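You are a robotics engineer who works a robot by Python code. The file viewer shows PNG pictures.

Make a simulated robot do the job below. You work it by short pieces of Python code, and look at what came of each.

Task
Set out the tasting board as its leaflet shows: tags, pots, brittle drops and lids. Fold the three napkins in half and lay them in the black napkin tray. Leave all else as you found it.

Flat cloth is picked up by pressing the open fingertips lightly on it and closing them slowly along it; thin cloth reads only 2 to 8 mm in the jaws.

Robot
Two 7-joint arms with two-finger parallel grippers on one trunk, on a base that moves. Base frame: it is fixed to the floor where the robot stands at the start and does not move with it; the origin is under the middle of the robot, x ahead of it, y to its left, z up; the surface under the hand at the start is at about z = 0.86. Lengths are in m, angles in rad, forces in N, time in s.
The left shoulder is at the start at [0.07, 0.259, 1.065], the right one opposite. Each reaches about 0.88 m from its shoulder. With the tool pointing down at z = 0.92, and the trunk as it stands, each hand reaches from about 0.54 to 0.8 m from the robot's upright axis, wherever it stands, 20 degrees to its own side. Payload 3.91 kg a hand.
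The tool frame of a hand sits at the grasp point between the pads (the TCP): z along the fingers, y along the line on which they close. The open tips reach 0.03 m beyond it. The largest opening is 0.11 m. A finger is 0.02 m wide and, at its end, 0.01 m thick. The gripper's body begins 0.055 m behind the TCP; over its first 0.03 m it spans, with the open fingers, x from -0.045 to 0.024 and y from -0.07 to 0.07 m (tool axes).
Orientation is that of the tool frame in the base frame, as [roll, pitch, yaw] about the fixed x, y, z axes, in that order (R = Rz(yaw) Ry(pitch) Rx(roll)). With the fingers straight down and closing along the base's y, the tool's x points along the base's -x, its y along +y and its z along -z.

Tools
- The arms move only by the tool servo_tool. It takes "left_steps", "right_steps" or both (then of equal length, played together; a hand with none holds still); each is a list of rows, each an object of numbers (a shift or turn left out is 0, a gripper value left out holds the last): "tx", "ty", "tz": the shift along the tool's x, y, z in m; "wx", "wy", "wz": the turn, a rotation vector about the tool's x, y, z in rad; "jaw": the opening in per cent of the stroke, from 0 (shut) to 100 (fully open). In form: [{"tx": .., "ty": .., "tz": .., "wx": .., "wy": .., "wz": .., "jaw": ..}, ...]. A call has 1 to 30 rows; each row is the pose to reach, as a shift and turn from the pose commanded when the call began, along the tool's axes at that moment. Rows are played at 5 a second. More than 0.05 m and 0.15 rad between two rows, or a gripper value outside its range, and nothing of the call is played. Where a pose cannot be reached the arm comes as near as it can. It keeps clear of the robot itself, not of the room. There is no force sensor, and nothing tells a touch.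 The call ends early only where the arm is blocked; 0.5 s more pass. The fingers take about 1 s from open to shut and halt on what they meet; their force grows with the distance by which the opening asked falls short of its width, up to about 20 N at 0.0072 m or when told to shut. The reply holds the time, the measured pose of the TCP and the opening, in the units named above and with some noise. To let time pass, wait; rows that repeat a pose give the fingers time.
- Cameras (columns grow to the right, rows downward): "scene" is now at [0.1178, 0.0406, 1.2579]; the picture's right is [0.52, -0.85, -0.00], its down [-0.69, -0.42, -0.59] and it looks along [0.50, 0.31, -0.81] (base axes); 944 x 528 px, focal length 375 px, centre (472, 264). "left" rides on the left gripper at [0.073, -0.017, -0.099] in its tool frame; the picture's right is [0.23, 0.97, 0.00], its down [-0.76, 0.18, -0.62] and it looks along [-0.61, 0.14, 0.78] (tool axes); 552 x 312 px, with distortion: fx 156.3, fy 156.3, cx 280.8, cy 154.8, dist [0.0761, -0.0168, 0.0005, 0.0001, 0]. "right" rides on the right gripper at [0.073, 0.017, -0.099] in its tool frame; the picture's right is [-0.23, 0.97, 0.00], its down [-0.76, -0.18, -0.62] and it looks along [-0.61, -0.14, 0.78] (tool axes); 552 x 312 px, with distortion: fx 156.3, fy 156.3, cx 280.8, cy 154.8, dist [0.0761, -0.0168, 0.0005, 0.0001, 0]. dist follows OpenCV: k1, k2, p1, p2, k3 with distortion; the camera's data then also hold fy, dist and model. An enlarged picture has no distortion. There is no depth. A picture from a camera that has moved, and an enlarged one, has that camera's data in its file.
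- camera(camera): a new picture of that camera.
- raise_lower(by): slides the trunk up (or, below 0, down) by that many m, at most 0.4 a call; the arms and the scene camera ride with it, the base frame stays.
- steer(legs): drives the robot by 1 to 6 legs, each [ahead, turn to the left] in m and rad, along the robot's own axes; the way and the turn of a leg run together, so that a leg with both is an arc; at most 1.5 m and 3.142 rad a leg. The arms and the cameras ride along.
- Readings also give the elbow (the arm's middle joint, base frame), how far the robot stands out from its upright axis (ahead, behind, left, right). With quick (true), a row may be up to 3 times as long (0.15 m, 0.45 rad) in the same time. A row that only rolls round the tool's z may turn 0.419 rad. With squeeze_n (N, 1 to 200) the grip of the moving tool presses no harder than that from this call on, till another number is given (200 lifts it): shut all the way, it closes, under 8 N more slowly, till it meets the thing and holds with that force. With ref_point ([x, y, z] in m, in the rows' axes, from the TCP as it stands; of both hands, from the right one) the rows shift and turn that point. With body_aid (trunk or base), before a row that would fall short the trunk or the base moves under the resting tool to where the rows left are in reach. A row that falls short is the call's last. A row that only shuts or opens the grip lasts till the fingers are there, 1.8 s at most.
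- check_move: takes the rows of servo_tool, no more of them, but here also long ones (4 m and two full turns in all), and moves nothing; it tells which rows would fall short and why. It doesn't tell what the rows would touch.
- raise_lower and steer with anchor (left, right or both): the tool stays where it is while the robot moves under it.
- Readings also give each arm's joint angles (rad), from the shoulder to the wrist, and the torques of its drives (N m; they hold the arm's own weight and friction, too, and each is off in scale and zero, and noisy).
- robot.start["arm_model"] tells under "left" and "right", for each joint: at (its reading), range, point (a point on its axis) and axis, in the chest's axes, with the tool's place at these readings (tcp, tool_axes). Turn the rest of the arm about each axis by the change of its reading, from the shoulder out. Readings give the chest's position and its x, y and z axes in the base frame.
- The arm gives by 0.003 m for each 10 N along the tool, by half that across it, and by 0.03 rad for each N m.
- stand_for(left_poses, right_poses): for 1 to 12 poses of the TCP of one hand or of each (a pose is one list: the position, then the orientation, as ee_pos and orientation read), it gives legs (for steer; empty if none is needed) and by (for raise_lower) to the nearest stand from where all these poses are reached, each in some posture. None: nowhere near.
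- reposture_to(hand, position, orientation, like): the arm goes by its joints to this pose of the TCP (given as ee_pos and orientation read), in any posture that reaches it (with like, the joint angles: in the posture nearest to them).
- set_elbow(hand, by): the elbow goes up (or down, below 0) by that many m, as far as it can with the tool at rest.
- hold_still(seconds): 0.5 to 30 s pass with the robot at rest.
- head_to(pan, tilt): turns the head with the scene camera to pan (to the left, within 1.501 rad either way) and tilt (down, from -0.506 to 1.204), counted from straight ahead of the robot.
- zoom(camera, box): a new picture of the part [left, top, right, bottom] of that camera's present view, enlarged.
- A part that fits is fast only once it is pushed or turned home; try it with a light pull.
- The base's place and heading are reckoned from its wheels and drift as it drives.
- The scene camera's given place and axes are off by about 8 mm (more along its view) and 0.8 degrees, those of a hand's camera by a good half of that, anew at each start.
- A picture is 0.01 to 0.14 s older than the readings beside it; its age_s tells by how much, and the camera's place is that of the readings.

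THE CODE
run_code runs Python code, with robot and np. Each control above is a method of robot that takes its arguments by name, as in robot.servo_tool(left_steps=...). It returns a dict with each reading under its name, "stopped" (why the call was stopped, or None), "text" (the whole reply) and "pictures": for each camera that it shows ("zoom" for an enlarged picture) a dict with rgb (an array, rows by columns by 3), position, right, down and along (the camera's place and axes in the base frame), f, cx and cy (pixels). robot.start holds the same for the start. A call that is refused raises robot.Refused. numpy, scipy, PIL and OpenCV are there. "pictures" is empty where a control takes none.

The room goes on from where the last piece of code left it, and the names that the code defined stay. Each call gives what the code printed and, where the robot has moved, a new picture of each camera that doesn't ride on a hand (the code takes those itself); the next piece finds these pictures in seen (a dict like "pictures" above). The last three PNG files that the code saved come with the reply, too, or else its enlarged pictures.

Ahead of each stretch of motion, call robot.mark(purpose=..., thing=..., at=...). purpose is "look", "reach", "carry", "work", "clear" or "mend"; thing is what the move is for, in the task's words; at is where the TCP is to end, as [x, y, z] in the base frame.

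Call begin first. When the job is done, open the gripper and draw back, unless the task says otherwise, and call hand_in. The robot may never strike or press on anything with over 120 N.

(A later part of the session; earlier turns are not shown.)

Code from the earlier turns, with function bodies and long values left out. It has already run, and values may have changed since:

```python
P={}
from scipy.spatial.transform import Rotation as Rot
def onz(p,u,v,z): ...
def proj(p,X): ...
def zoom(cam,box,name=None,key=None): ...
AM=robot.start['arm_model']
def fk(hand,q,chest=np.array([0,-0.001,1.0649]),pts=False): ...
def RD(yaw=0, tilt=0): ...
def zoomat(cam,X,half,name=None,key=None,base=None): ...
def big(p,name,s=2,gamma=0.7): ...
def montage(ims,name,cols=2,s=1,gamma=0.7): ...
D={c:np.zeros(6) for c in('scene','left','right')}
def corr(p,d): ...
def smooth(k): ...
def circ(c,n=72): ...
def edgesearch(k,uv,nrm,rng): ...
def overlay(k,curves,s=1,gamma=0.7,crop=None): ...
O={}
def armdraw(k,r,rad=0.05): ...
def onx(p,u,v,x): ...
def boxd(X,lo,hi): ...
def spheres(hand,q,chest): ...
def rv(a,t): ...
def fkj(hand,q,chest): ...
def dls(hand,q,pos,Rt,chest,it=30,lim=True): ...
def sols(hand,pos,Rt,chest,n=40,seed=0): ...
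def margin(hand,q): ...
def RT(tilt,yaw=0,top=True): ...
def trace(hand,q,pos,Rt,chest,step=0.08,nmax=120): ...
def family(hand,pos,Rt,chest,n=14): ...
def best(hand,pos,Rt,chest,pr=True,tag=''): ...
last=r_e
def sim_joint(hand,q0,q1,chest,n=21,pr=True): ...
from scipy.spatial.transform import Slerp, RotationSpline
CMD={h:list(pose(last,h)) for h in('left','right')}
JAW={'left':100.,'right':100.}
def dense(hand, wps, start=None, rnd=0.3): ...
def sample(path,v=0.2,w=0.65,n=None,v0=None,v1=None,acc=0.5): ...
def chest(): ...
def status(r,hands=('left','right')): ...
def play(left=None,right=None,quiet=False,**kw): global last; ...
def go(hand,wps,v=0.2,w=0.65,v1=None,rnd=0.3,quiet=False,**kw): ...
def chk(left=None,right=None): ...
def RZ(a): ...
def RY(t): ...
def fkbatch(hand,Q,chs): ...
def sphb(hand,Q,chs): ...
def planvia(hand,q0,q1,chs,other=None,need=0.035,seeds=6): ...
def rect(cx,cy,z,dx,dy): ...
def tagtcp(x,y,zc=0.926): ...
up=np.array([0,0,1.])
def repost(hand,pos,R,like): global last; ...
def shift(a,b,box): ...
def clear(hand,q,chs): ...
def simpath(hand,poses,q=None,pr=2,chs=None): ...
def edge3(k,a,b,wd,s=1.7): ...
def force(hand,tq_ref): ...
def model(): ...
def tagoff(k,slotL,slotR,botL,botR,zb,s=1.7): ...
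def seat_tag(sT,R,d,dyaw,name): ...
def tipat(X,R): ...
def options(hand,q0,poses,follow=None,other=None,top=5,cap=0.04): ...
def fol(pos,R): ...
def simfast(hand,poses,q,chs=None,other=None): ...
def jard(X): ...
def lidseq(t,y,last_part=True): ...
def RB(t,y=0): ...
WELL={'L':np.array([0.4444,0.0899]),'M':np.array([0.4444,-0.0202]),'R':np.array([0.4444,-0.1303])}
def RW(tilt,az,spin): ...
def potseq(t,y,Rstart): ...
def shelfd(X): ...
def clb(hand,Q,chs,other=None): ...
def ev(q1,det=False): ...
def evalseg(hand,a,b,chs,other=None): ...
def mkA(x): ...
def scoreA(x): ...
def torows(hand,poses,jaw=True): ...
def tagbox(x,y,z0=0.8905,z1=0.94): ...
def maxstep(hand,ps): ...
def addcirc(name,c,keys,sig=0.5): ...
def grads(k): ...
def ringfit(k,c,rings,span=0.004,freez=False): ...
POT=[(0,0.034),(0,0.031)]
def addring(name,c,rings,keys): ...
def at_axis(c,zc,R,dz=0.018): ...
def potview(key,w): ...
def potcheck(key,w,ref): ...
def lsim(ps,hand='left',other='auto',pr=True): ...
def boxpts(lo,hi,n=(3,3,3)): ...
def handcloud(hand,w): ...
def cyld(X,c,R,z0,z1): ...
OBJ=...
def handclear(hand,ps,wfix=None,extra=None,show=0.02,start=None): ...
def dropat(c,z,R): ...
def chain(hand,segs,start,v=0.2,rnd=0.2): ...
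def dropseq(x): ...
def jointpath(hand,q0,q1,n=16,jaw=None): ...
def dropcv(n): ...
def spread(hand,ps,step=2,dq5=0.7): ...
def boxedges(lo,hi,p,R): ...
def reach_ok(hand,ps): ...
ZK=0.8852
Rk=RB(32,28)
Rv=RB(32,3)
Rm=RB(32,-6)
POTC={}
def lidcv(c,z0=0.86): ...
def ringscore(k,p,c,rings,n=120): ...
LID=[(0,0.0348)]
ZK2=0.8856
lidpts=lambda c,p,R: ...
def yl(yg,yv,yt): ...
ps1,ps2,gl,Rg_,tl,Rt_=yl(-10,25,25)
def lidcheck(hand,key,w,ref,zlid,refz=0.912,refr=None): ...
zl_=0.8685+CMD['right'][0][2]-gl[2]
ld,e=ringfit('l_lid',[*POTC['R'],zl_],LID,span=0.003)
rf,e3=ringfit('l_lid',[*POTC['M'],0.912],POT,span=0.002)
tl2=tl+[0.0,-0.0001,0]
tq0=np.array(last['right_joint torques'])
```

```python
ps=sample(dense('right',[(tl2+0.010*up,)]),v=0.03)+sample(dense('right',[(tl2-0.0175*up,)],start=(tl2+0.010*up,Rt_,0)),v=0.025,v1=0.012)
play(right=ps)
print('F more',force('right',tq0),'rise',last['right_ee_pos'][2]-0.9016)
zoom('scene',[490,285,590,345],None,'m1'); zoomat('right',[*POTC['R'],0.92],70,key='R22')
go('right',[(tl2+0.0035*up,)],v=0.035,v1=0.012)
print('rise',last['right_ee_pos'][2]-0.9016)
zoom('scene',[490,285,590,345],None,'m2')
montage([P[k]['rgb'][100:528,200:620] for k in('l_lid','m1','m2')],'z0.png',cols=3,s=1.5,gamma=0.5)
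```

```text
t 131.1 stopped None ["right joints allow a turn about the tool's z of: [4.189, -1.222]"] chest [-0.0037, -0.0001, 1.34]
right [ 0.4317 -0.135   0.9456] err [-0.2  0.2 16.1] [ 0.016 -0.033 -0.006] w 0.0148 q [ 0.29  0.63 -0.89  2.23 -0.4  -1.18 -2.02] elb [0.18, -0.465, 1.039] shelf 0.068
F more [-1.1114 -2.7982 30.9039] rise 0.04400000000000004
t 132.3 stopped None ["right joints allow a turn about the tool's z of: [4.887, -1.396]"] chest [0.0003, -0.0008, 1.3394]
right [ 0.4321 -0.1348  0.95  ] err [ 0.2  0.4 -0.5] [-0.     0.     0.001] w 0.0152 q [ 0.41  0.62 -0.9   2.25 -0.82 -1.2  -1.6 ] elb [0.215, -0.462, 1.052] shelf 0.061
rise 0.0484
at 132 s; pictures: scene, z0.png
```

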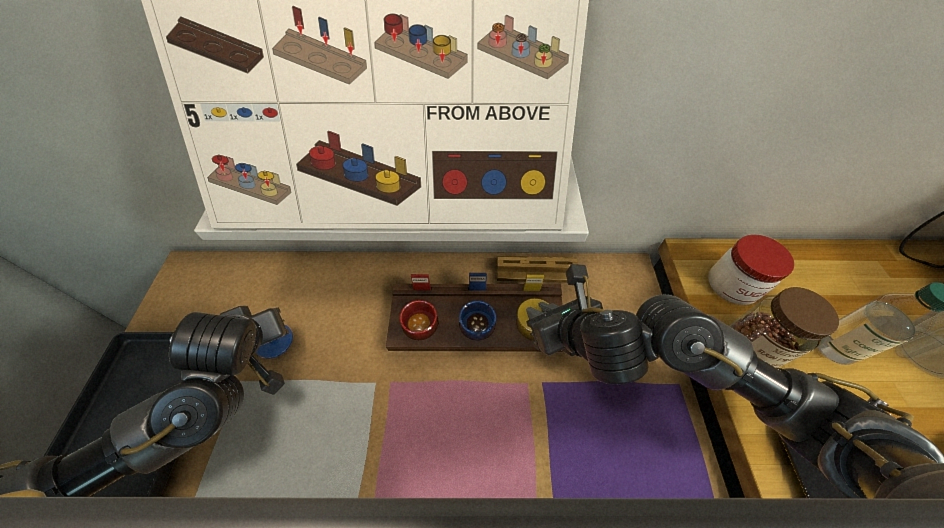

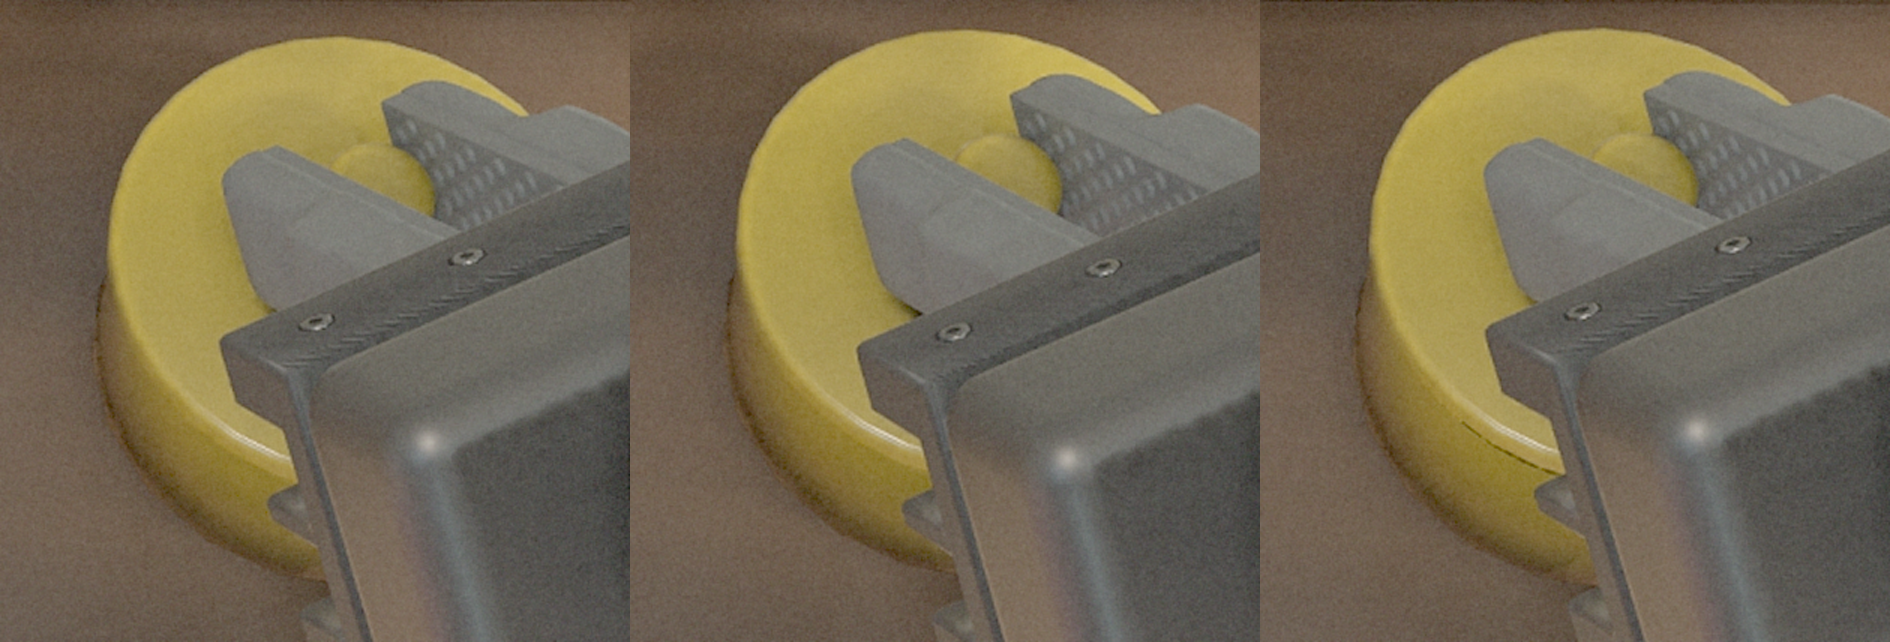

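```python
robot.mark(purpose="carry", thing="yellow lid", at=list(map(float,tl2)))
go('right',[(tl2-0.003*up,)],v=0.025,v1=0.012)
robot.mark(purpose="clear", thing="yellow lid", at=list(map(float,tl2+0.03*up)))
play(right=[(tl2-0.0012*up,Rt_,0),(tl2-0.0008*up,Rt_,30)],quiet=True)
OBJ['ylid']=('c',POTC['R'],0.035,0.86,0.916); OBJ['yknob']=('c',POTC['R'],0.008,0.86,0.936)
def rl(yg,yv,yt,xv):
    Rg_=RT(43,yg); gl=at_axis(O['rlid'],ZK2,Rg_,0.021); Rv=RT(43,yv); Rq=RT(43,yt); tl=at_axis(POTC['L'],ZK2+0.0455,Rq,0.021)
    a=sample(dense('right',[(CMD['right'][0]+0.028*up+[-0.008,-0.004,0],),(gl+0.055*up+[0.005,0.03,0],Rg_),(gl+0.026*up,)],rnd=0.25),v=0.18)
    b=sample(dense('right',[(gl,)],start=a[-1]),v=0.09)
    c_=sample(dense('right',[(gl+0.05*up+[-0.01,0.0,0],),(at_axis([xv,-0.14],ZK2+0.062,Rv,0.021),Rv),(at_axis([xv,-0.01],ZK2+0.062,Rq,0.021),Rq),(tl+0.019*up+[-0.005,-0.008,0],),(tl+0.0105*up,)],start=b[-1],rnd=0.3),v=0.18)
    return a,b,c_,gl,Rg_,tl,Rq
qn=np.array(last['right_joint angles']); res=[]
for yg in(5,15,25,35):
    for yv in(-10,0,10,25):
        for yt in(-10,0,10):
            a,b,c_,*_=rl(yg,yv,yt,0.375); Q,ok,mn,m=simfast('right',a+b+c_,qn)
            if ok: res.append((round(min(min(mn.values()),0.03)+0.05*min(m,0.2)-0.02*np.abs(np.diff(Q,axis=0)).max(),4),(yg,yv,yt),mn,round(m,2),round(float(np.abs(np.diff(Q,axis=0)).max()),2),np.round(Q[len(a)-1],2),np.round(Q[-1],2)))
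res.sort(key=lambda a:-a[0])
for o in res[:8]: print(o)
```

```text
t 133.0 stopped None ["right joints allow a turn about the tool's z of: [5.236, -1.396]"] chest [-0.0004, -0.001, 1.3397]
right [ 0.4326 -0.1357  0.9463] err [ 0.7 -0.5  2.3] [ 0.003 -0.007 -0.001] w 0.0152 q [ 0.36  0.63 -0.88  2.24 -0.69 -1.2  -1.74] elb [0.201, -0.464, 1.047] shelf 0.065
(np.float64(0.0277), (35, 25, 10), {'shelf': 0.03, 'wall': 0.157, 'jars': 0.04, 'table': 0.073, 'body': 0.097}, 0.07, 0.29, array([ 0.01,  1.03, -0.55,  2.21, -0.53, -0.61, -2.05]), array([ 0.59, -0.04, -1.21,  1.8 , -0.84, -1.72, -1.24]))
(np.float64(0.0263), (25, 25, 10), {'shelf': 0.029, 'wall': 0.157, 'jars': 0.04, 'table': 0.07, 'body': 0.097}, 0.07, 0.3, array([-0.07,  0.95, -0.48,  2.25, -0.5 , -0.8 , -2.02]), array([ 0.58, -0.04, -1.19,  1.8 , -0.88, -1.72, -1.22]))
(np.float64(0.0253), (15, 25, 10), {'shelf': 0.028, 'wall': 0.157, 'jars': 0.039, 'table': 0.068, 'body': 0.097}, 0.06, 0.3, array([-0.17,  0.78, -0.34,  2.29, -0.5 , -0.98, -2.05]), array([ 0.58, -0.05, -1.18,  1.8 , -0.92, -1.73, -1.2 ]))
(np.float64(0.025), (35, 25, 0), {'shelf': 0.031, 'wall': 0.157, 'jars': 0.04, 'table': 0.065, 'body': 0.095}, 0.02, 0.29, array([ 0.01,  1.03, -0.55,  2.21, -0.53, -0.61, -2.05]), array([ 0.56, -0.11, -1.17,  1.72, -0.89, -1.85, -1.11]))
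(np.float64(0.0246), (25, 25, 0), {'shelf': 0.03, 'wall': 0.157, 'jars': 0.037, 'table': 0.063, 'body': 0.095}, 0.01, 0.3, array([-0.07,  0.95, -0.48,  2.25, -0.5 , -0.8 , -2.02]), array([ 0.55, -0.12, -1.16,  1.72, -0.93, -1.86, -1.09]))
(np.float64(0.0245), (15, 25, 0), {'shelf': 0.03, 'wall': 0.157, 'jars': 0.035, 'table': 0.061, 'body': 0.095}, 0.01, 0.3, array([-0.17,  0.78, -0.34,  2.29, -0.5 , -0.98, -2.05]), array([ 0.54, -0.13, -1.14,  1.72, -0.96, -1.86, -1.07]))
(np.float64(0.022), (35, 10, 0), {'shelf': 0.028, 'wall': 0.157, 'jars': 0.032, 'table': 0.043, 'body': 0.095}, 0.0, 0.3, array([ 0.01,  1.03, -0.55,  2.21, -0.53, -0.61, -2.05]), array([ 0.53, -0.14, -1.1 ,  1.7 , -1.05, -1.88, -1.03]))
(np.float64(0.0193), (25, 10, 0), {'shelf': 0.028, 'wall': 0.157, 'jars': 0.034, 'table': 0.04, 'body': 0.095}, 0.0, 0.43, array([-0.07,  0.95, -0.48,  2.25, -0.5 , -0.8 , -2.02]), array([ 0.52, -0.14, -1.1 ,  1.7 , -1.05, -1.88, -1.02]))
at 134 s; pictures: scene
```

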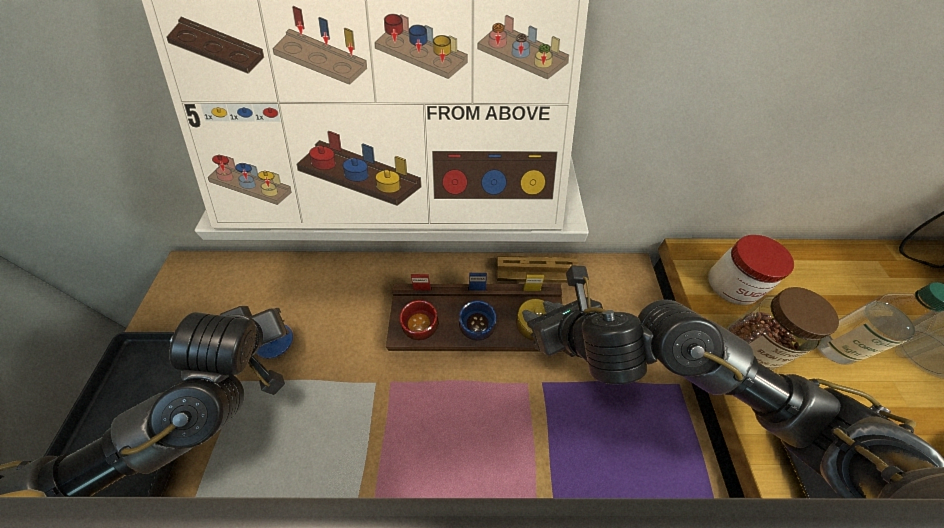

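```python
a,b,c_,glr,Rgr,tlr,Rqr=rl(32,25,12,0.385)
print(handclear('right',a)); assert lsim(a,'right') and reach_ok('right',a)
robot.mark(purpose="reach", thing="red lid", at=list(map(float,glr)))
play(right=a)
zoom('scene',[385,265,575,365],None,'k_board')
for w in 'LM':
    c,e=ringfit('k_board',[*WELL[w],0.912],POT,span=0.002); print(w,(c[:2]-POTC[w])*1000); POTC[w]=c[:2]
cb,e=ringfit('L20_lid',[*O['blid'][:2],0.890],[(0,0.0078)],span=0.003); print('blue knob',(cb[:2]-O['blid'][:2])*1000)
k_=at_axis(O['blid'],ZK,Rk,0.021); tb=at_axis(POTC['M'],ZK+0.0455,Rm,0.021)
ps1=sample(dense('left',[(k_,Rk,30)]),v=0.08)+[(k_,Rk,0)]
ps2=sample(dense('left',[(k_+0.04*up,),(at_axis([0.44,0.19],ZK+0.062,Rv,0.021),Rv),(tb+0.0165*up+[0,0.03,0],Rm),(tb+0.0105*up,)],start=(k_,Rk,0),rnd=0.3),v=0.18)
for n in('blid','bknob'): OBJ.pop(n)
print(handclear('left',ps1[:-1]),handclear('left',ps2[1:],wfix=0.016,extra=lidpts(O['blid'],k_,Rk),start=ps2[0][:2]))
assert lsim(ps1+ps2) and reach_ok('left',ps1+ps2)
robot.mark(purpose="reach", thing="blue lid", at=list(map(float,k_)))
play(left=ps1); zk0=last['left_ee_pos'][2]
assert 0.012<last['left_gripper_width']<0.018
robot.mark(purpose="carry", thing="blue lid", at=list(map(float,tb)))
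play(left=ps2)
zl_=0.8685+CMD['left'][0][2]-k_[2]
zoomat('left',[*POTC['M'],0.915],80,key='L23'); zoomat('right',[*POTC['M'],0.915],46,key='R23'); zoom('scene',[400,275,558,363],None,'l_lid')
cv=[circ([*POTC['M'],zl_+0.0015,0.035]),circ([*POTC['M'],zl_-0.0025,0.035]),circ([*POTC['M'],0.912,0.034])]
montage([overlay('L23',cv,s=1.7),overlay('R23',cv,s=1.7),overlay('l_lid',cv),overlay('k_board',[])],'z0.png',gamma=1)
```

```text
{'ypot': 0.0113, 'rknob': 0.0118, 'ylid': 0.0073, 'yknob': 0.0078}
sim 7 True {'shelf': 0.048, 'wall': 0.157, 'jars': 0.04, 'table': 0.123, 'body': 0.153, 'other': 0.338} m 0.17 [-0.02  1.01 -0.53  2.22 -0.52 -0.67 -2.04] jump 0.29
t 135.7 stopped None ["right joints allow a turn about the tool's z of: [5.061, -0.873]"] chest [-0.0, -0.001, 1.3396]
right [ 0.4034 -0.2851  0.9274] err [ 0.2 -0.4  0.4] [-0.001  0.001  0.002] w 0.0329 q [-0.02  1.01 -0.53  2.22 -0.53 -0.67 -2.03] elb [0.093, -0.573, 1.125] shelf 0.166
L [0.016  0.0539]
M [-0.0249  0.0424]
blue knob [-0.2202 -0.0572]
{'table': 0.0123} {'bpot': 0.004, 'rpot': 0.0099}
sim 17 True {'shelf': 0.024, 'wall': 0.173, 'jars': 0.34, 'table': 0.102, 'body': 0.145, 'other': 0.135} m 0.19 [ 0.57  0.14 -1.31  1.97  0.26 -1.8   0.97] jump 0.11
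t 137.1 stopped None ["left joints allow a turn about the tool's z of: [3.84, -2.618]"] chest [-0.0004, -0.0013, 1.3396]
left [0.4041 0.3635 0.9037] err [-0.2  0.5  0.7] [-0.002 -0.003 -0.004] w 0.0148 q [-0.01  0.71 -0.72  2.19  0.95 -1.52  0.43] elb [0.09, 0.491, 1.04] shelf 0.078
t 140.3 stopped None ["left joints allow a turn about the tool's z of: [0.873, -2.269]"] chest [0.0002, -0.0016, 1.3395]
left [ 0.4329 -0.0194  0.959 ] err [ 0.3 -0.5 -0. ] [ 0.001 -0.002 -0.001] w 0.0148 q [ 0.56  0.13 -1.3   1.97  0.25 -1.8   0.97] elb [0.279, 0.28, 1.024] shelf 0.028
at 140 s; pictures: scene, z0.png
```

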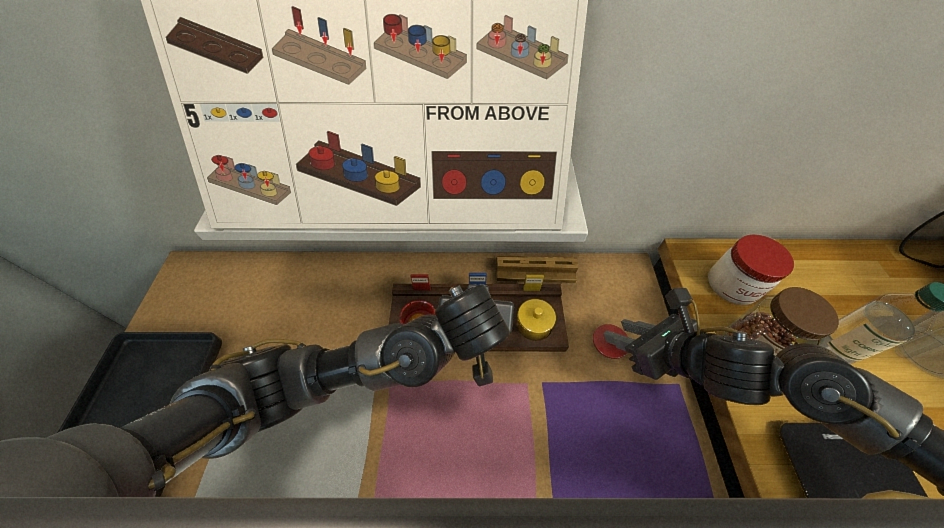

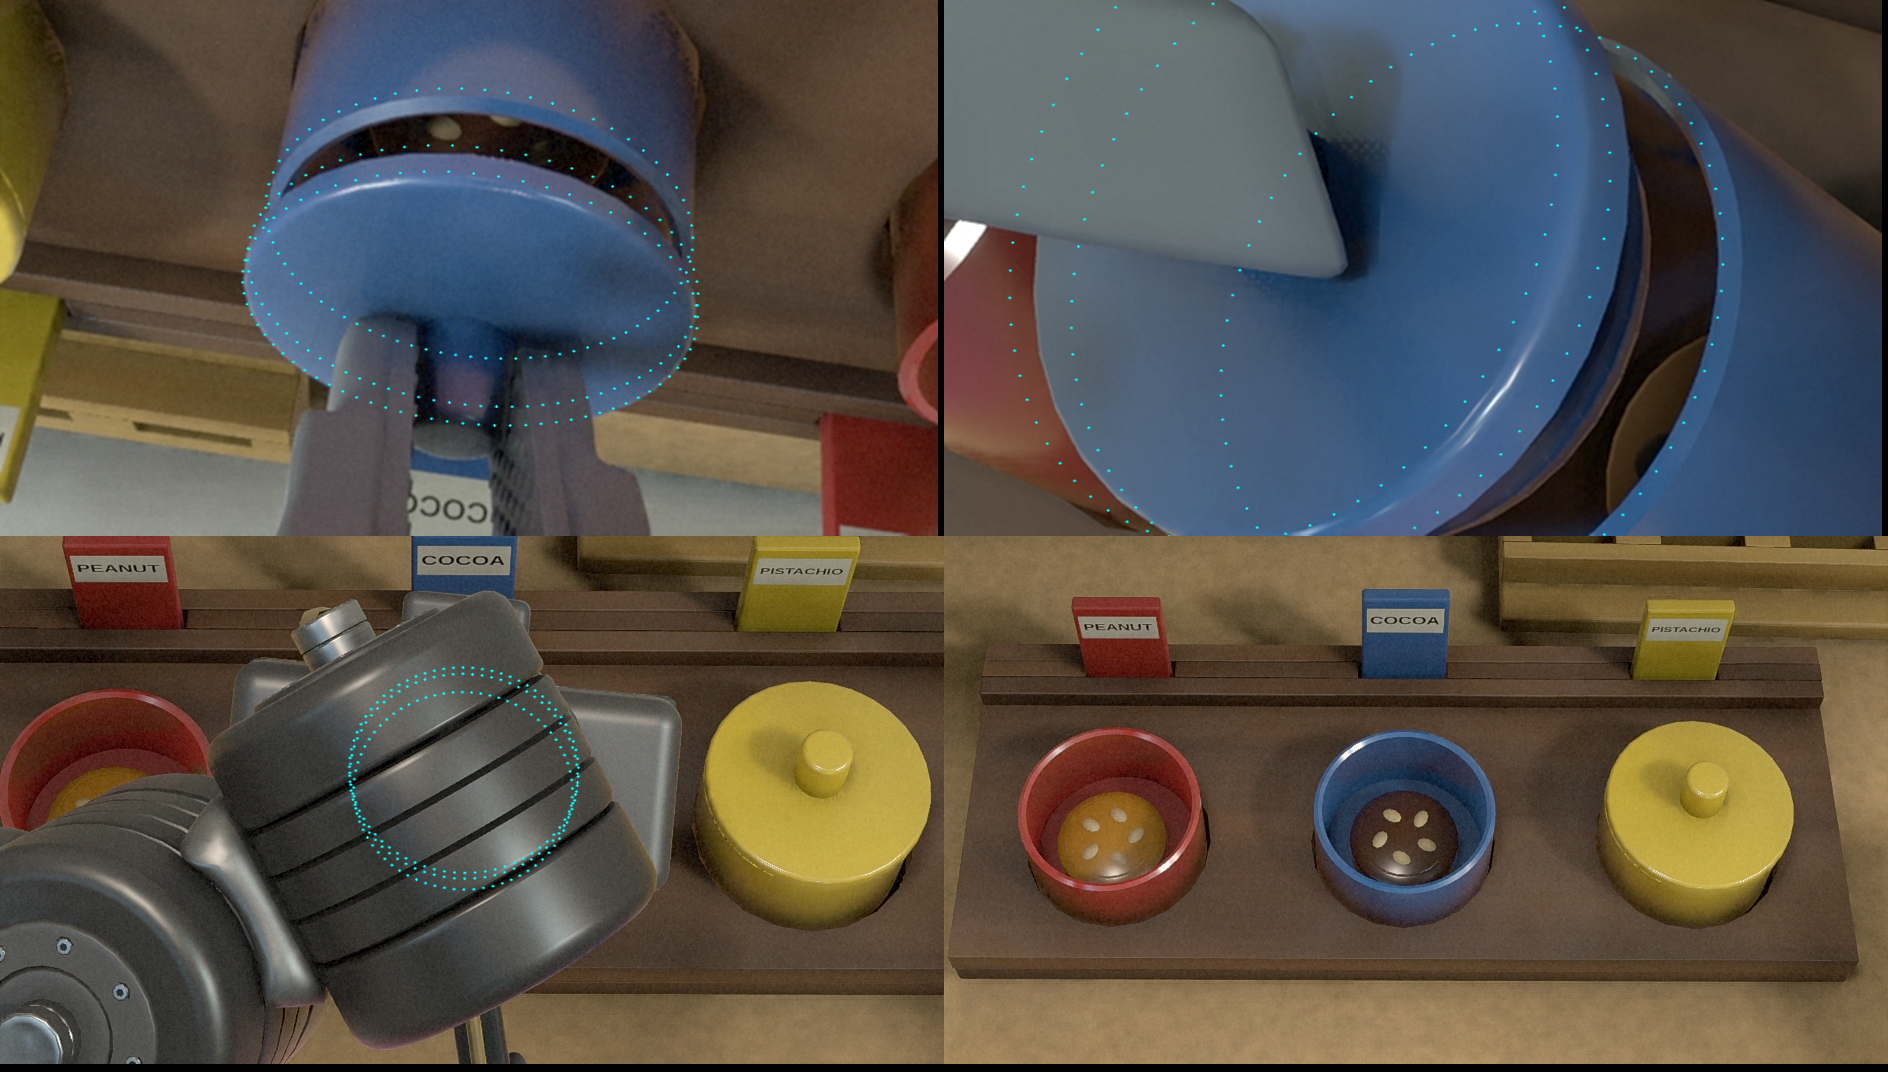

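```python
import inspect
print(CMD['left'][0], JAW, tb, zk0)
print(last['left_ee_pos'], last.keys())
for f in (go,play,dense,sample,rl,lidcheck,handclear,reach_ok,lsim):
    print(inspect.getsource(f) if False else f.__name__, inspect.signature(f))
print(OBJ)
```

```text
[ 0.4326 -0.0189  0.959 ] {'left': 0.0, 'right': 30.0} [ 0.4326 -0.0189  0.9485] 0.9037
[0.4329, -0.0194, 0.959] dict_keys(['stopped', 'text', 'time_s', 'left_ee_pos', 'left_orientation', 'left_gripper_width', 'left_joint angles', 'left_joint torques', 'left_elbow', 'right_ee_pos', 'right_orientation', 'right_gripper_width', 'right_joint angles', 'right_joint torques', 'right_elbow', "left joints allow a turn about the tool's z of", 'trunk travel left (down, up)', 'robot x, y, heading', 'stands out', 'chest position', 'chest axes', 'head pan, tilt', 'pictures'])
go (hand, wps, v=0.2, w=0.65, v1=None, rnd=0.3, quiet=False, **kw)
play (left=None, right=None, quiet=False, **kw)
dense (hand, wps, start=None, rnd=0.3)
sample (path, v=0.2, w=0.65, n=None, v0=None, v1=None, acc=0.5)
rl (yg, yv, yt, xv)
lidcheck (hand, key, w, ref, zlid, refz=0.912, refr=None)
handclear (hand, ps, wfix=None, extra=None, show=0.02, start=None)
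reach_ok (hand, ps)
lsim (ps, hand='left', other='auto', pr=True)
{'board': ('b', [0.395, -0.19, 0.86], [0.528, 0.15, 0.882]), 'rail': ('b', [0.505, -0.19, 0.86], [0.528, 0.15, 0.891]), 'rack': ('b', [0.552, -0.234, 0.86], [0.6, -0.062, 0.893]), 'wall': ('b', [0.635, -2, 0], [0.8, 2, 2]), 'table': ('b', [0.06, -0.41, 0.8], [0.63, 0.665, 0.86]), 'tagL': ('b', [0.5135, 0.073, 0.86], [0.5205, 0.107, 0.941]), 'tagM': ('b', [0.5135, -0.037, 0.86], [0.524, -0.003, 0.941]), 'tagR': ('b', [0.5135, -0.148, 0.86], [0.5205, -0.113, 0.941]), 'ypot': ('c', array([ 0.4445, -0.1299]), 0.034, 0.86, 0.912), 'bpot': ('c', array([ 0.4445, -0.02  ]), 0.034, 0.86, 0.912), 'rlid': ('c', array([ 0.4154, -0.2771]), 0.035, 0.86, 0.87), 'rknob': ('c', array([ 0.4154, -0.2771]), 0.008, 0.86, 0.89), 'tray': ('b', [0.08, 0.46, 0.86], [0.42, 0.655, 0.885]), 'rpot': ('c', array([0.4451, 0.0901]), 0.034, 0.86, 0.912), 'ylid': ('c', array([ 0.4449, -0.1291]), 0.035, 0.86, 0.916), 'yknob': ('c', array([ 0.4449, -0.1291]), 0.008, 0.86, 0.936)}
at 140 s; pictures: none, as the robot has not moved
```

```python
robot.mark(purpose='carry',thing='blue lid',at=[float(v) for v in tb])
tq0=np.array(last['left_joint torques'])
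ps=sample(dense('left',[(tb-0.0025*up,Rm,0)]),v=0.025)
print(len(ps),reach_ok('left',ps))
r=play(left=ps)
print(last['left_ee_pos'], last['left_ee_pos'][2]-zk0, last['left_gripper_width'])
try: print(force('left',tq0))
except Exception as e: print(e)
zoomat('scene',np.array([0.4437,-0.02,0.915]),0.09,'a.png','z1')
```

```text
3 True
t 141.3 stopped None ["left joints allow a turn about the tool's z of: [4.538, -2.443]"] chest [-0.0006, -0.0008, 1.3398]
left [ 0.4323 -0.0189  0.9485] err [-0.3  0.   2.5] [-0.002 -0.003 -0.001] w 0.0148 q [ 0.56  0.14 -1.32  1.95  0.25 -1.76  0.99] elb [0.277, 0.283, 1.022] shelf 0.036
[0.4323, -0.0189, 0.9485] 0.04480000000000006 0.0148
[0.2798 1.3035 5.4787]
Traceback (most recent call last):
  File "code106", line 9, in <module>
    zoomat('scene',np.array([0.4437,-0.02,0.915]),0.09,'a.png','z1')
    ~~~~~~^^^^^^^^^^^^^^^^^^^^^^^^^^^^^^^^^^^^^^^^^^^^^^^^^^^^^^^^^^
  File "code13", line 7, in zoomat
    return zoom(cam,[round(u-hw),round(v-hh),round(u+hw),round(v+hh)],name,key)
  File "code6", line 26, in zoom
    z=robot.zoom(camera=cam,box=[int(b) for b in box])['pictures']['zoom']
      ~~~~~~~~~~^^^^^^^^^^^^^^^^^^^^^^^^^^^^^^^^^^^^^^
Refused: the box must be [left, top, right, bottom]
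at 141 s; pictures: scene
```

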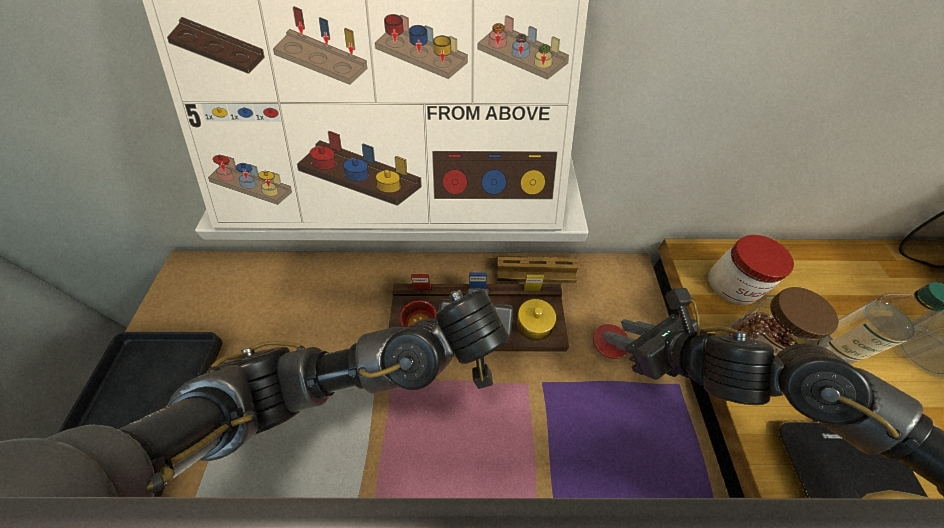

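```python
r=robot.camera(camera='left'); P['Lb1']=r['pictures']['left']
from PIL import Image
Image.fromarray(P['Lb1']['rgb']).resize((1104,624),Image.LANCZOS).save('a.png')
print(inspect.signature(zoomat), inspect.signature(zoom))
print(Rm, CMD['right'])
try:
    print(glr,tlr,Rgr,Rqr)
except Exception as e: print(e)
```

```text
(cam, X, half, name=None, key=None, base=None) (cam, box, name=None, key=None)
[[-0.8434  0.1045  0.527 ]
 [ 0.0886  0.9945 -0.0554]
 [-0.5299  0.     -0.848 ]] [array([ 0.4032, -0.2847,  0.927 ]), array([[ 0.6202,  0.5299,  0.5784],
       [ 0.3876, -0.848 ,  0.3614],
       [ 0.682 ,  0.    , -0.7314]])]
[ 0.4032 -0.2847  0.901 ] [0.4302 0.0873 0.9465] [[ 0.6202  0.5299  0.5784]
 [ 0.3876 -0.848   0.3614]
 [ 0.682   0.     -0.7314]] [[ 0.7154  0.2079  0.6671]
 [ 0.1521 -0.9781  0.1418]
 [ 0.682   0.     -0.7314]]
at 141 s; pictures: a.png
```

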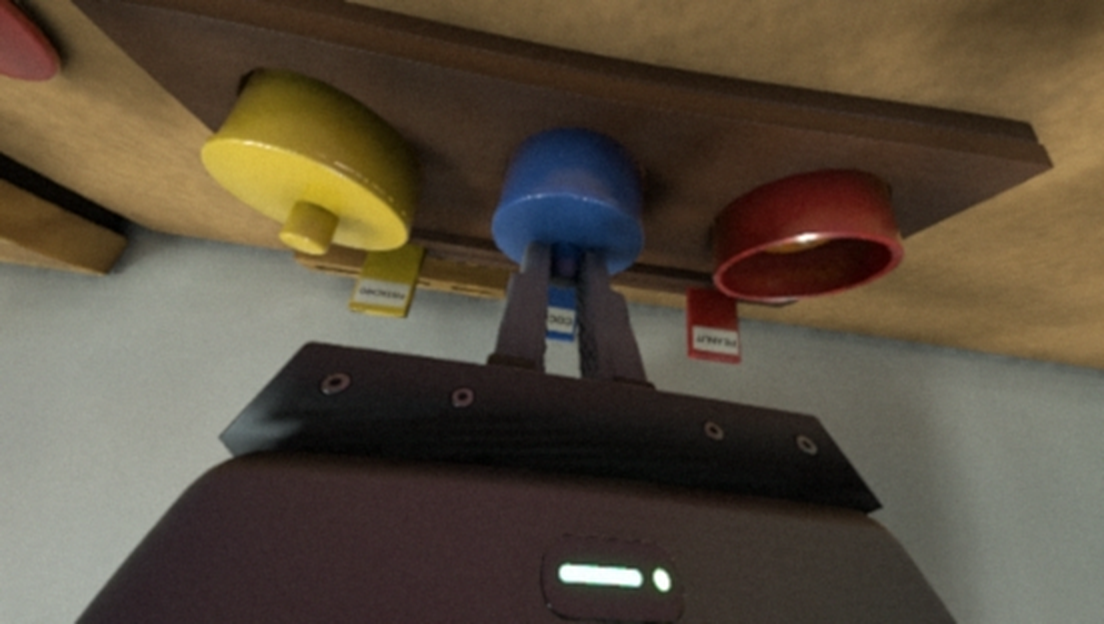

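```python
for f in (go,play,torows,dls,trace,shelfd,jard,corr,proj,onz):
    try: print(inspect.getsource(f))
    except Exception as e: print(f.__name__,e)
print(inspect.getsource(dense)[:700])
for h in('left','right'):
    print(h,np.round(AM[h]['range'],2).tolist())
    print(np.round(fk(h,np.array(last[h+'_joint angles']),chest(),True)[2],3))
print(D)
```

```text
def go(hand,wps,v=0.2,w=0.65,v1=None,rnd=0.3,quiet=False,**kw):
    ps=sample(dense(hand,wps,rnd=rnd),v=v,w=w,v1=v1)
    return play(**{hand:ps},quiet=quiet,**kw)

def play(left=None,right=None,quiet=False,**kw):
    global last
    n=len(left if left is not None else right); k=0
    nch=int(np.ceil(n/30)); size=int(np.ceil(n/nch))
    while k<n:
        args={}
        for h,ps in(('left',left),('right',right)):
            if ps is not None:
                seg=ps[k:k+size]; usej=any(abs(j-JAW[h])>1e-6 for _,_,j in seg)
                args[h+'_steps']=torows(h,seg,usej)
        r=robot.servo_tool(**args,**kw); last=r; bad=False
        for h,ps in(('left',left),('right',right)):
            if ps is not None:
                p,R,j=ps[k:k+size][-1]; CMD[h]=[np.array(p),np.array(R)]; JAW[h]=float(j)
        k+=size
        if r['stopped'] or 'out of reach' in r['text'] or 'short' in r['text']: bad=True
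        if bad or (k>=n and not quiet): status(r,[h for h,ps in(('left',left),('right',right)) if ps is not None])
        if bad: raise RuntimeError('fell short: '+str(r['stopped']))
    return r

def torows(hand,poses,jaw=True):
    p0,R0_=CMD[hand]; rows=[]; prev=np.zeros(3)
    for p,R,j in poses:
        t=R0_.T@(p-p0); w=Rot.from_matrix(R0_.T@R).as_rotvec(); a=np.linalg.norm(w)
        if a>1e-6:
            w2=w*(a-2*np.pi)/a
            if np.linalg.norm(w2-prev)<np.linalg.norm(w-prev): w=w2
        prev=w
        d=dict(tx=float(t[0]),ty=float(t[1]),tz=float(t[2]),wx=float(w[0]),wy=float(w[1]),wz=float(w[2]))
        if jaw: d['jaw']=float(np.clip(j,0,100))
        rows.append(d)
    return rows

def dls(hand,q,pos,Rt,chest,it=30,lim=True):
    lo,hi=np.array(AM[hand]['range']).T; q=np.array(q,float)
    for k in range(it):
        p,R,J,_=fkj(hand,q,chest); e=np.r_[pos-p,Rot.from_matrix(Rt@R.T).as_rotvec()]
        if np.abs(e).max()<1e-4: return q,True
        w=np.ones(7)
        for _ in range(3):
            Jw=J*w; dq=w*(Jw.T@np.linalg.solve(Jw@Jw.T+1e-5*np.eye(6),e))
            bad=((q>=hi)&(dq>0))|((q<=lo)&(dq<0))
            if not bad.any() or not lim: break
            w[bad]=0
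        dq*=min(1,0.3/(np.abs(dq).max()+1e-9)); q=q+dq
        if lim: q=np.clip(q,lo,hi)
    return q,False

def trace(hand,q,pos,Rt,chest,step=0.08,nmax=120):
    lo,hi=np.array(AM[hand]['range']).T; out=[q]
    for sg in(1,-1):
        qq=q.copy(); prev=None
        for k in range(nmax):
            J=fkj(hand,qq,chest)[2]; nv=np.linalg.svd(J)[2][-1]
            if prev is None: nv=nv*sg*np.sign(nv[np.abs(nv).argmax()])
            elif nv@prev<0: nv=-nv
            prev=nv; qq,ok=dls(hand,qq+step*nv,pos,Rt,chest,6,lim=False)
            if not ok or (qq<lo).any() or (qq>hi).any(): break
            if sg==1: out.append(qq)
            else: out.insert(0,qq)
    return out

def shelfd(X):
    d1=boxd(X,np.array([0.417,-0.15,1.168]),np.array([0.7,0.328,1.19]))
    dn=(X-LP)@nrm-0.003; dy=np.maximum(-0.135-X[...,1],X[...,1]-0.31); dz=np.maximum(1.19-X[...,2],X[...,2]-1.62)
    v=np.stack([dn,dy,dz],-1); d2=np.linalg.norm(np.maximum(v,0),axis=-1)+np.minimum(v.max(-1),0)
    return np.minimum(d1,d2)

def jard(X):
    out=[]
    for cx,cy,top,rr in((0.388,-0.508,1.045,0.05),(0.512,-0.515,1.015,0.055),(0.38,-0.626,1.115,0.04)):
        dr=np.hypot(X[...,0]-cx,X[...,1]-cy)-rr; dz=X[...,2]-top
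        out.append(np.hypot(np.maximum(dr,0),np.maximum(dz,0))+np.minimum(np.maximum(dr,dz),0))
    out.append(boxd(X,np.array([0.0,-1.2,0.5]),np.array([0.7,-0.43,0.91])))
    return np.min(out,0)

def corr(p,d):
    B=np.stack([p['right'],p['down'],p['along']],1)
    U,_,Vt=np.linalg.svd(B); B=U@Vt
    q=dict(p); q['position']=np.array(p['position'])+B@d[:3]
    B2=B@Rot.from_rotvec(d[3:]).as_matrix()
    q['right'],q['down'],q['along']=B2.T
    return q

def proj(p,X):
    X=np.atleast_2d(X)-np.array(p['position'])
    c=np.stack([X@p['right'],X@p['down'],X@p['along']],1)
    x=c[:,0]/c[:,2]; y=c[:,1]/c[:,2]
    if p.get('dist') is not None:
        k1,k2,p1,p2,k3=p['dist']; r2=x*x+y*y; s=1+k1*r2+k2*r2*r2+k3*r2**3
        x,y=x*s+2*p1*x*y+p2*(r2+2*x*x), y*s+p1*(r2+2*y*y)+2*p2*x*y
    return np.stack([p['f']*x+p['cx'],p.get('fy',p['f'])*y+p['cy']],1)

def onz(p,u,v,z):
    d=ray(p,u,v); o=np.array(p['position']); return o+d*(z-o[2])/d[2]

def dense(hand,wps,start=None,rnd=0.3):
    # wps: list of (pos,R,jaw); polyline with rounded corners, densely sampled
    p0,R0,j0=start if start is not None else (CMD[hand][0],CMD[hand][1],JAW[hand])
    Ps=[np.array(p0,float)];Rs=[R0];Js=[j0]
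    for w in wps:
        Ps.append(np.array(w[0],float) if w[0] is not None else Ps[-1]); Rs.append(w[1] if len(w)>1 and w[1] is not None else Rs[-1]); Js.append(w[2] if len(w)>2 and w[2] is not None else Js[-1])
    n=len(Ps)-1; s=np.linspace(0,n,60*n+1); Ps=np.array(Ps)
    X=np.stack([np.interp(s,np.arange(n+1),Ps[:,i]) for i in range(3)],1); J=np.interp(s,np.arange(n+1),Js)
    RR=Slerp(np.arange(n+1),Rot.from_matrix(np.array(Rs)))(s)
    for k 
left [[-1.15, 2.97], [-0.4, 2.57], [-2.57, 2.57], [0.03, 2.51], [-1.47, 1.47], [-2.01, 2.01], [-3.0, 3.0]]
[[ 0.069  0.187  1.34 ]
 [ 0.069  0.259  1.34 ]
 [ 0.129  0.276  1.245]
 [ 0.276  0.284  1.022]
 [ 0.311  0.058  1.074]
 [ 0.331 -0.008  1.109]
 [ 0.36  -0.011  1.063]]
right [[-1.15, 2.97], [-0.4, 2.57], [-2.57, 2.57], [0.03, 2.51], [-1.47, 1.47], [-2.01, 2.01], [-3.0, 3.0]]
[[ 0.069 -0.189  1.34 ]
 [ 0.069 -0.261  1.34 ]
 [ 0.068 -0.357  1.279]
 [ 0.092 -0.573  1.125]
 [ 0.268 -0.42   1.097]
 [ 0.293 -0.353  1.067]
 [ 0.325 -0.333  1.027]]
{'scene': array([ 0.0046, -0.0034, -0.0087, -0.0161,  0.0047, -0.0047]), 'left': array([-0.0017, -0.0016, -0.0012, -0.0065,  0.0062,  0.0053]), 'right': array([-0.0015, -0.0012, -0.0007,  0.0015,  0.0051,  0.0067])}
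at 141 s; pictures: none, as the robot has not moved
```

```python
print(LID,ZK2)
zoomat('right',[*O['rlid'][:2],0.87],85,key='Rrl')
print(O['rlid'])
for zl in (0.870,):
    ld,e1=ringfit('Rrl',[*O['rlid'][:2],zl],LID); kn,e2=ringfit('Rrl',[*O['rlid'][:2],zl+0.0205],[(0,0.0078)],span=0.003)
    print(ld,e1,kn,e2)
montage([overlay('Rrl',[circ([*ld,0.0348]),circ([*kn,0.0078],30)],s=1.7)],'z0.png',gamma=1)
```

```text
[(0, 0.0348)] 0.8856
[ 0.4154 -0.2771  0.8699  0.0345]
[ 0.415  -0.2778  0.87  ] 0.14521204434031135 [ 0.4145 -0.2789  0.8905] 0.20505406998126297
at 141 s; pictures: z0.png
```

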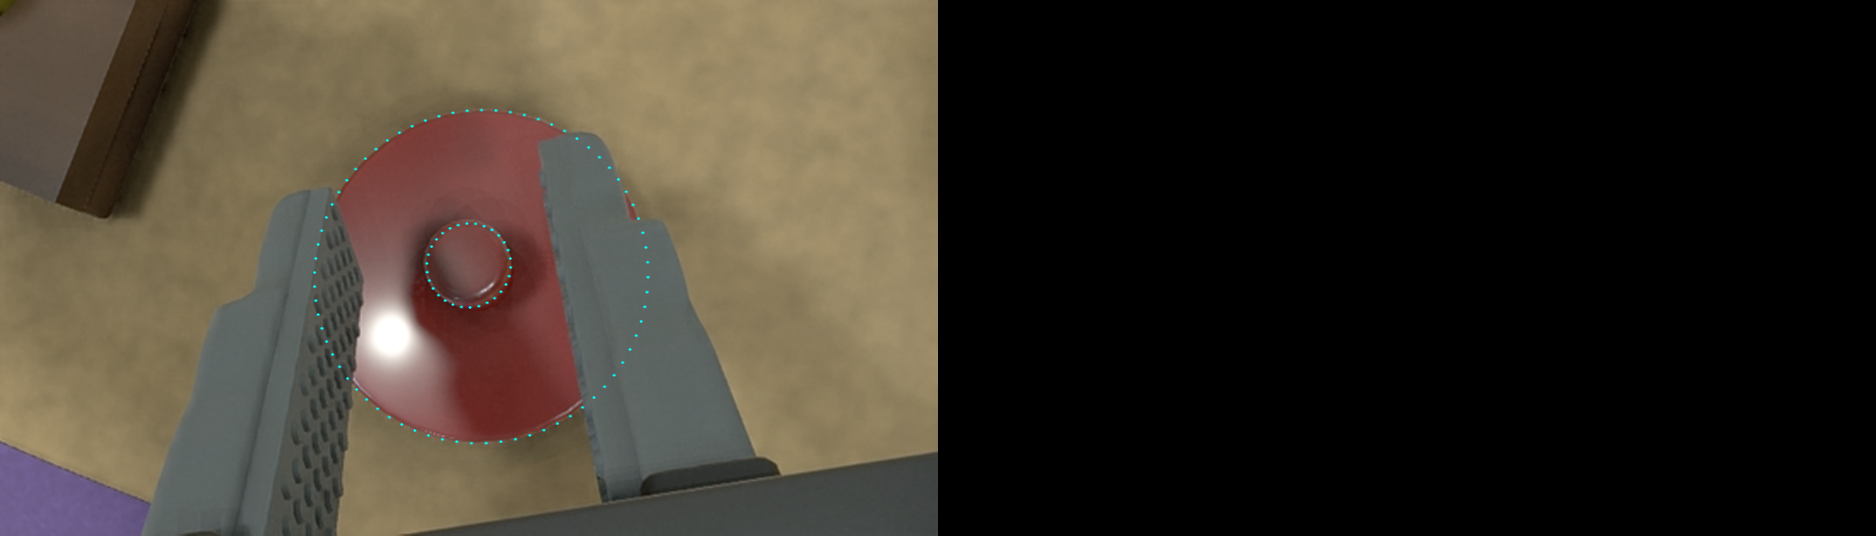

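```python
OBJ['blid']=('c',POTC['M'],0.035,0.86,0.916); OBJ['bknob']=('c',POTC['M'],0.008,0.86,0.936)
O['rlid'][:2]=[0.4149,-0.2781]
RLn=RD(np.radians(-90)); RRn=RD(np.radians(90))
def lclear(pw,Rw,jw=55):
    a=[(tb-0.0005*up,Rm,0),(tb-0.0005*up,Rm,30)]
    b=sample(dense('left',[(tb+0.030*up+[-0.012,0,0],Rm,30),(np.array([0.375,0.10,0.985]),RB(20,-35),40),(np.array(pw),Rw,jw)],start=a[-1],rnd=0.3),v=0.2,w=0.7)
    return a,b
for pw in ([0.34,0.29,0.97],[0.35,0.30,0.96],[0.35,0.33,0.96],[0.33,0.30,0.95]):
    a,b=lclear(pw,RLn)
    print(pw,len(b)); lsim(a+b); print(handclear('left',b,start=a[-1]))
    Q=simfast('left',a+b,np.array(last['left_joint angles']))[0]
    # onward: after backing 0.2
    nx=sample(dense('left',[(np.array([0.413,0.10,0.93]),RLn),(np.array([0.413,0.10,0.888]),)],start=b[-1]))
    Q2,ok,mn,m=simfast('left',nx,Q[-1]); print('   next',ok,mn,round(m,2),np.round(Q2[-1],2))
```

```text
[0.34, 0.29, 0.97] 14
sim 16 False {'shelf': 0.02, 'wall': 0.173, 'jars': 0.339, 'table': 0.061, 'body': 0.111, 'other': 0.133} m 0.00 [ 0.81  0.46 -1.73  2.37  1.47 -2.01 -0.3 ] jump 0.96
Traceback (most recent call last):
  File "code111", line 10, in <module>
    print(pw,len(b)); lsim(a+b); print(handclear('left',b,start=a[-1]))
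                                       ~~~~~~~~~^^^^^^^^^^^^^^^^^^^^^^
  File "code74", line 20, in handclear
    p0,R0_=CMD[hand] if start is None else start; poses=[]; j0=JAW[hand] if start is None else ps[0][2]
    ^^^^^^
ValueError: too many values to unpack (expected 2)
at 141 s; pictures: none, as the robot has not moved
```

```python
def B2(b):
    return np.array([b[0],b[1],0.]),Rot.from_euler('z',b[2]).as_matrix()
def rel(b,p,R=None):
    t,Rb=B2(b); pr=Rb.T@(np.array(p,float)-t)
    return pr if R is None else (pr,Rb.T@R)
def bestq(h,p,R,cz,n=10):
    chs=np.array([0,-0.001,cz]); F=family(h,p,R,chs,n)
    if not F: return None,-1,None
    F=np.array(F); lo,hi=np.array(AM[h]['range']).T
    m=np.minimum(F-lo,hi-F).min(1)
    pos,Rt,X,r=sphb(h,F,chs)
    body=(chs+[-0.15,-0.17,-0.13],chs+[0.135,0.17,0.1]); cb=(boxd(X,*body)-r)[:,5:].min(1)
    s=np.minimum(m,cb*6); i=s.argmax()
    return F[i],s[i],fk(h,F[i],chs,True)[2][3]
for cz in (1.34,1.42):
  for x in (0.35,0.41,0.47,0.53,0.6):
    out=[]
    for y in (0.0,0.1,0.2,0.3):
        q,s,e=bestq('left',np.array([x,y,0.888]),RLn,cz,6); q2,s2,e2=bestq('left',np.array([x,y,1.04]),RLn,cz,6)
        out.append('%.2f/%.2f'%(s,s2))
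    print(cz,x,out,np.round(q,2) if q is not None else None)
```

```text
1.34 0.35 ['-1.00/-1.00', '-1.00/-1.00', '-1.00/-1.00', '-1.00/-1.00'] None
1.34 0.41 ['0.03/-1.00', '-1.00/-1.00', '-1.00/-1.00', '-1.00/-1.00'] None
1.34 0.47 ['0.09/-1.00', '0.03/-1.00', '0.01/-1.00', '0.00/-1.00'] [ 0.21  0.03  0.09  1.8   0.02 -2.   -1.68]
1.34 0.53 ['0.17/-1.00', '0.11/-1.00', '0.07/-1.00', '0.07/-1.00'] [ 0.36  0.03  0.07  1.58  0.02 -1.94 -1.67]
1.34 0.6 ['0.17/-1.00', '0.24/-1.00', '0.20/-1.00', '0.19/-1.00'] [ 0.55  0.04  0.07  1.27 -0.02 -1.81 -1.63]
1.42 0.35 ['0.24/-1.00', '0.22/-1.00', '0.22/-1.00', '0.22/-1.00'] [-0.15 -0.03  0.16  1.94 -0.03 -1.79 -1.7 ]
1.42 0.41 ['0.27/-1.00', '0.23/-1.00', '0.22/-1.00', '0.22/-1.00'] [ 0.01  0.    0.12  1.78 -0.   -1.79 -1.69]
1.42 0.47 ['0.20/-1.00', '0.28/-1.00', '0.25/-1.00', '0.25/-1.00'] [ 0.16  0.02  0.09  1.59  0.03 -1.75 -1.69]
1.42 0.53 ['0.25/-1.00', '0.48/-1.00', '0.33/-1.00', '0.33/-1.00'] [ 0.43  0.04  0.33  1.19 -1.13 -1.68 -0.76]
1.42 0.6 ['0.12/0.10', '0.35/0.04', '0.51/-1.00', '0.56/-1.00'] [ 0.64  0.16  0.03  0.83 -0.9  -1.43 -0.8 ]
at 141 s; pictures: none, as the robot has not moved
```

```python
def Rn(h,tilt=0,yaw=0,lean=0):
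    # napkin grip: crease along y turned by yaw; tilt>0: fingers point ahead; lean>0: fingers point inward
    s=1 if h=='left' else -1
    return Rot.from_euler('z',yaw,degrees=True).as_matrix()@Rot.from_euler('y',-tilt,degrees=True).as_matrix()@Rot.from_euler('x',-s*lean,degrees=True).as_matrix()@RD(np.radians(-90*s))
print(Rn('left',30)[:,2],Rn('left',0,0,20)[:,2],Rn('right',0,0,20)[:,2])
for cz in (1.42,):
  for tl in (20,35,50):
    for x in (0.41,0.47,0.53,0.6,0.7):
        out=[]
        for y in (-0.1,0.0,0.1,0.2):
            q,s,e=bestq('left',np.array([x,y,1.02]),Rn('left',tl),cz,4)
            out.append('%.2f'%(s))
        print(cz,tl,x,out,np.round(q,2) if q is not None else None)
```

```text
[ 0.5    0.    -0.866] [ 0.     -0.342  -0.9397] [ 0.      0.342  -0.9397]
1.42 20 0.41 ['0.13', '0.09', '0.10', '0.14'] [-0.02  0.11 -0.28  2.25 -0.02 -1.86 -1.26]
1.42 20 0.47 ['0.21', '0.16', '0.15', '0.17'] [ 0.12  0.07 -0.25  2.08  0.03 -1.84 -1.34]
1.42 20 0.53 ['0.14', '0.25', '0.22', '0.22'] [ 0.25  0.02 -0.19  1.89 -0.02 -1.79 -1.36]
1.42 20 0.6 ['0.10', '0.34', '0.33', '0.31'] [ 0.41 -0.01 -0.17  1.63  0.03 -1.7  -1.43]
1.42 20 0.7 ['-1.00', '0.21', '0.45', '0.57'] [ 1.46  0.26 -1.99  1.02 -0.89 -0.12  0.82]
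1.42 35 0.41 ['0.20', '0.19', '0.28', '0.21'] [ 1.04  0.62 -2.24  2.31  1.24 -1.57 -0.71]
1.42 35 0.47 ['0.31', '0.30', '0.36', '0.38'] [ 0.37  0.52 -1.11  2.14  1.06 -1.57 -1.46]
1.42 35 0.53 ['0.28', '0.41', '0.44', '0.50'] [ 0.16  0.17 -0.34  1.98 -0.   -1.5  -1.19]
1.42 35 0.6 ['0.23', '0.44', '0.57', '0.63'] [ 1.4   0.51 -1.94  1.71 -0.83 -0.76  1.03]
1.42 35 0.7 ['0.05', '0.37', '0.61', '0.72'] [ 1.36  0.4  -1.84  1.27 -0.74 -0.53  0.74]
1.42 50 0.41 ['0.19', '0.17', '0.24', '0.22'] [ 0.65  0.67 -1.33  2.29 -1.21 -1.65  1.02]
1.42 50 0.47 ['0.33', '0.33', '0.41', '0.37'] [ 1.13  0.58 -1.86  2.15 -1.09 -1.46  1.33]
1.42 50 0.53 ['0.35', '0.48', '0.57', '0.51'] [ 0.15  0.35 -0.7   2.    0.63 -1.17 -1.42]
1.42 50 0.6 ['0.31', '0.58', '0.78', '0.72'] [ 1.19  0.62 -1.84  1.8  -0.34 -1.1   0.52]
1.42 50 0.7 ['0.16', '0.46', '0.70', '0.92'] [ 1.04  0.52 -1.47  1.42 -0.34 -0.89  0.18]
at 141 s; pictures: none, as the robot has not moved
```

```python
def lclear(pw,Rw,jw=55):
    a=[(tb-0.0005*up,Rm,0),(tb-0.0005*up,Rm,30)]
    Rmid=Slerp([0,1],Rot.from_matrix([Rm,Rw]))(0.35).as_matrix()
    b=sample(dense('left',[(tb+0.032*up+[-0.008,0,0],Rm,30),(np.array([0.41,0.10,0.985]),Rmid,40),(np.array(pw),Rw,jw)],start=a[-1],rnd=0.3),v=0.2,w=0.7)
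    return a,b
for pw,tl,yw in (([0.42,0.29,0.96],35,0),([0.43,0.28,0.96],30,0),([0.44,0.28,0.96],25,0),([0.43,0.28,0.96],30,15)):
    a,b=lclear(pw,Rn('left',tl,yw))
    print(pw,len(b)); lsim(a+b); print(handclear('left',b,start=a[-1][:2]))
    Q=simfast('left',a+b,np.array(last['left_joint angles']))[0]
    nx=sample(dense('left',[(np.array([0.45,0.10,0.93]),RLn),(np.array([0.45,0.10,0.888]),)],start=b[-1]))
    Q2,ok,mn,m=simfast('left',nx,Q[-1],np.array([0,0,1.42])); print('   next',ok,round(m,2),np.round(Q2[-1],2))
```

```text
[0.42, 0.29, 0.96] 14
sim 16 True {'shelf': 0.022, 'wall': 0.141, 'jars': 0.339, 'table': 0.099, 'body': 0.129, 'other': 0.133} m 0.12 [ 0.09  0.6  -0.77  2.35  1.21 -1.57 -1.85] jump 0.38
{'bpot': 0.0111, 'blid': 0.0071, 'bknob': 0.0083}
   next False 0.0 [ 0.02 -0.2  -0.13  1.96  1.47 -1.33 -3.  ]
[0.43, 0.28, 0.96] 14
sim 16 True {'shelf': 0.021, 'wall': 0.13, 'jars': 0.339, 'table': 0.086, 'body': 0.129, 'other': 0.133} m 0.12 [ 0.09  0.52 -0.64  2.3   0.98 -1.71 -1.75] jump 0.30
{'bpot': 0.0111, 'blid': 0.0071, 'bknob': 0.0083}
   next True 0.08 [ 0.31 -0.02 -0.76  1.44  1.08 -1.8  -1.9 ]
[0.44, 0.28, 0.96] 14
sim 16 True {'shelf': 0.009, 'wall': 0.119, 'jars': 0.339, 'table': 0.078, 'body': 0.13, 'other': 0.133} m 0.12 [ 0.12  0.45 -0.53  2.25  0.87 -1.83 -1.77] jump 0.27
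{'bpot': 0.0111, 'blid': 0.0071, 'bknob': 0.0083}
   next True 0.1 [ 0.27 -0.02 -0.7   1.48  0.89 -1.78 -1.76]
[0.43, 0.28, 0.96] 12
sim 14 True {'shelf': 0.019, 'wall': 0.132, 'jars': 0.339, 'table': 0.097, 'body': 0.133, 'other': 0.133} m 0.08 [ 0.19  0.65 -0.8   2.3   0.64 -1.74 -1.03] jump 0.23
{'bpot': 0.0114, 'blid': 0.0074, 'bknob': 0.0083}
   next True 0.13 [ 0.23 -0.03 -0.61  1.52  0.62 -1.76 -1.58]
at 141 s; pictures: none, as the robot has not moved
```

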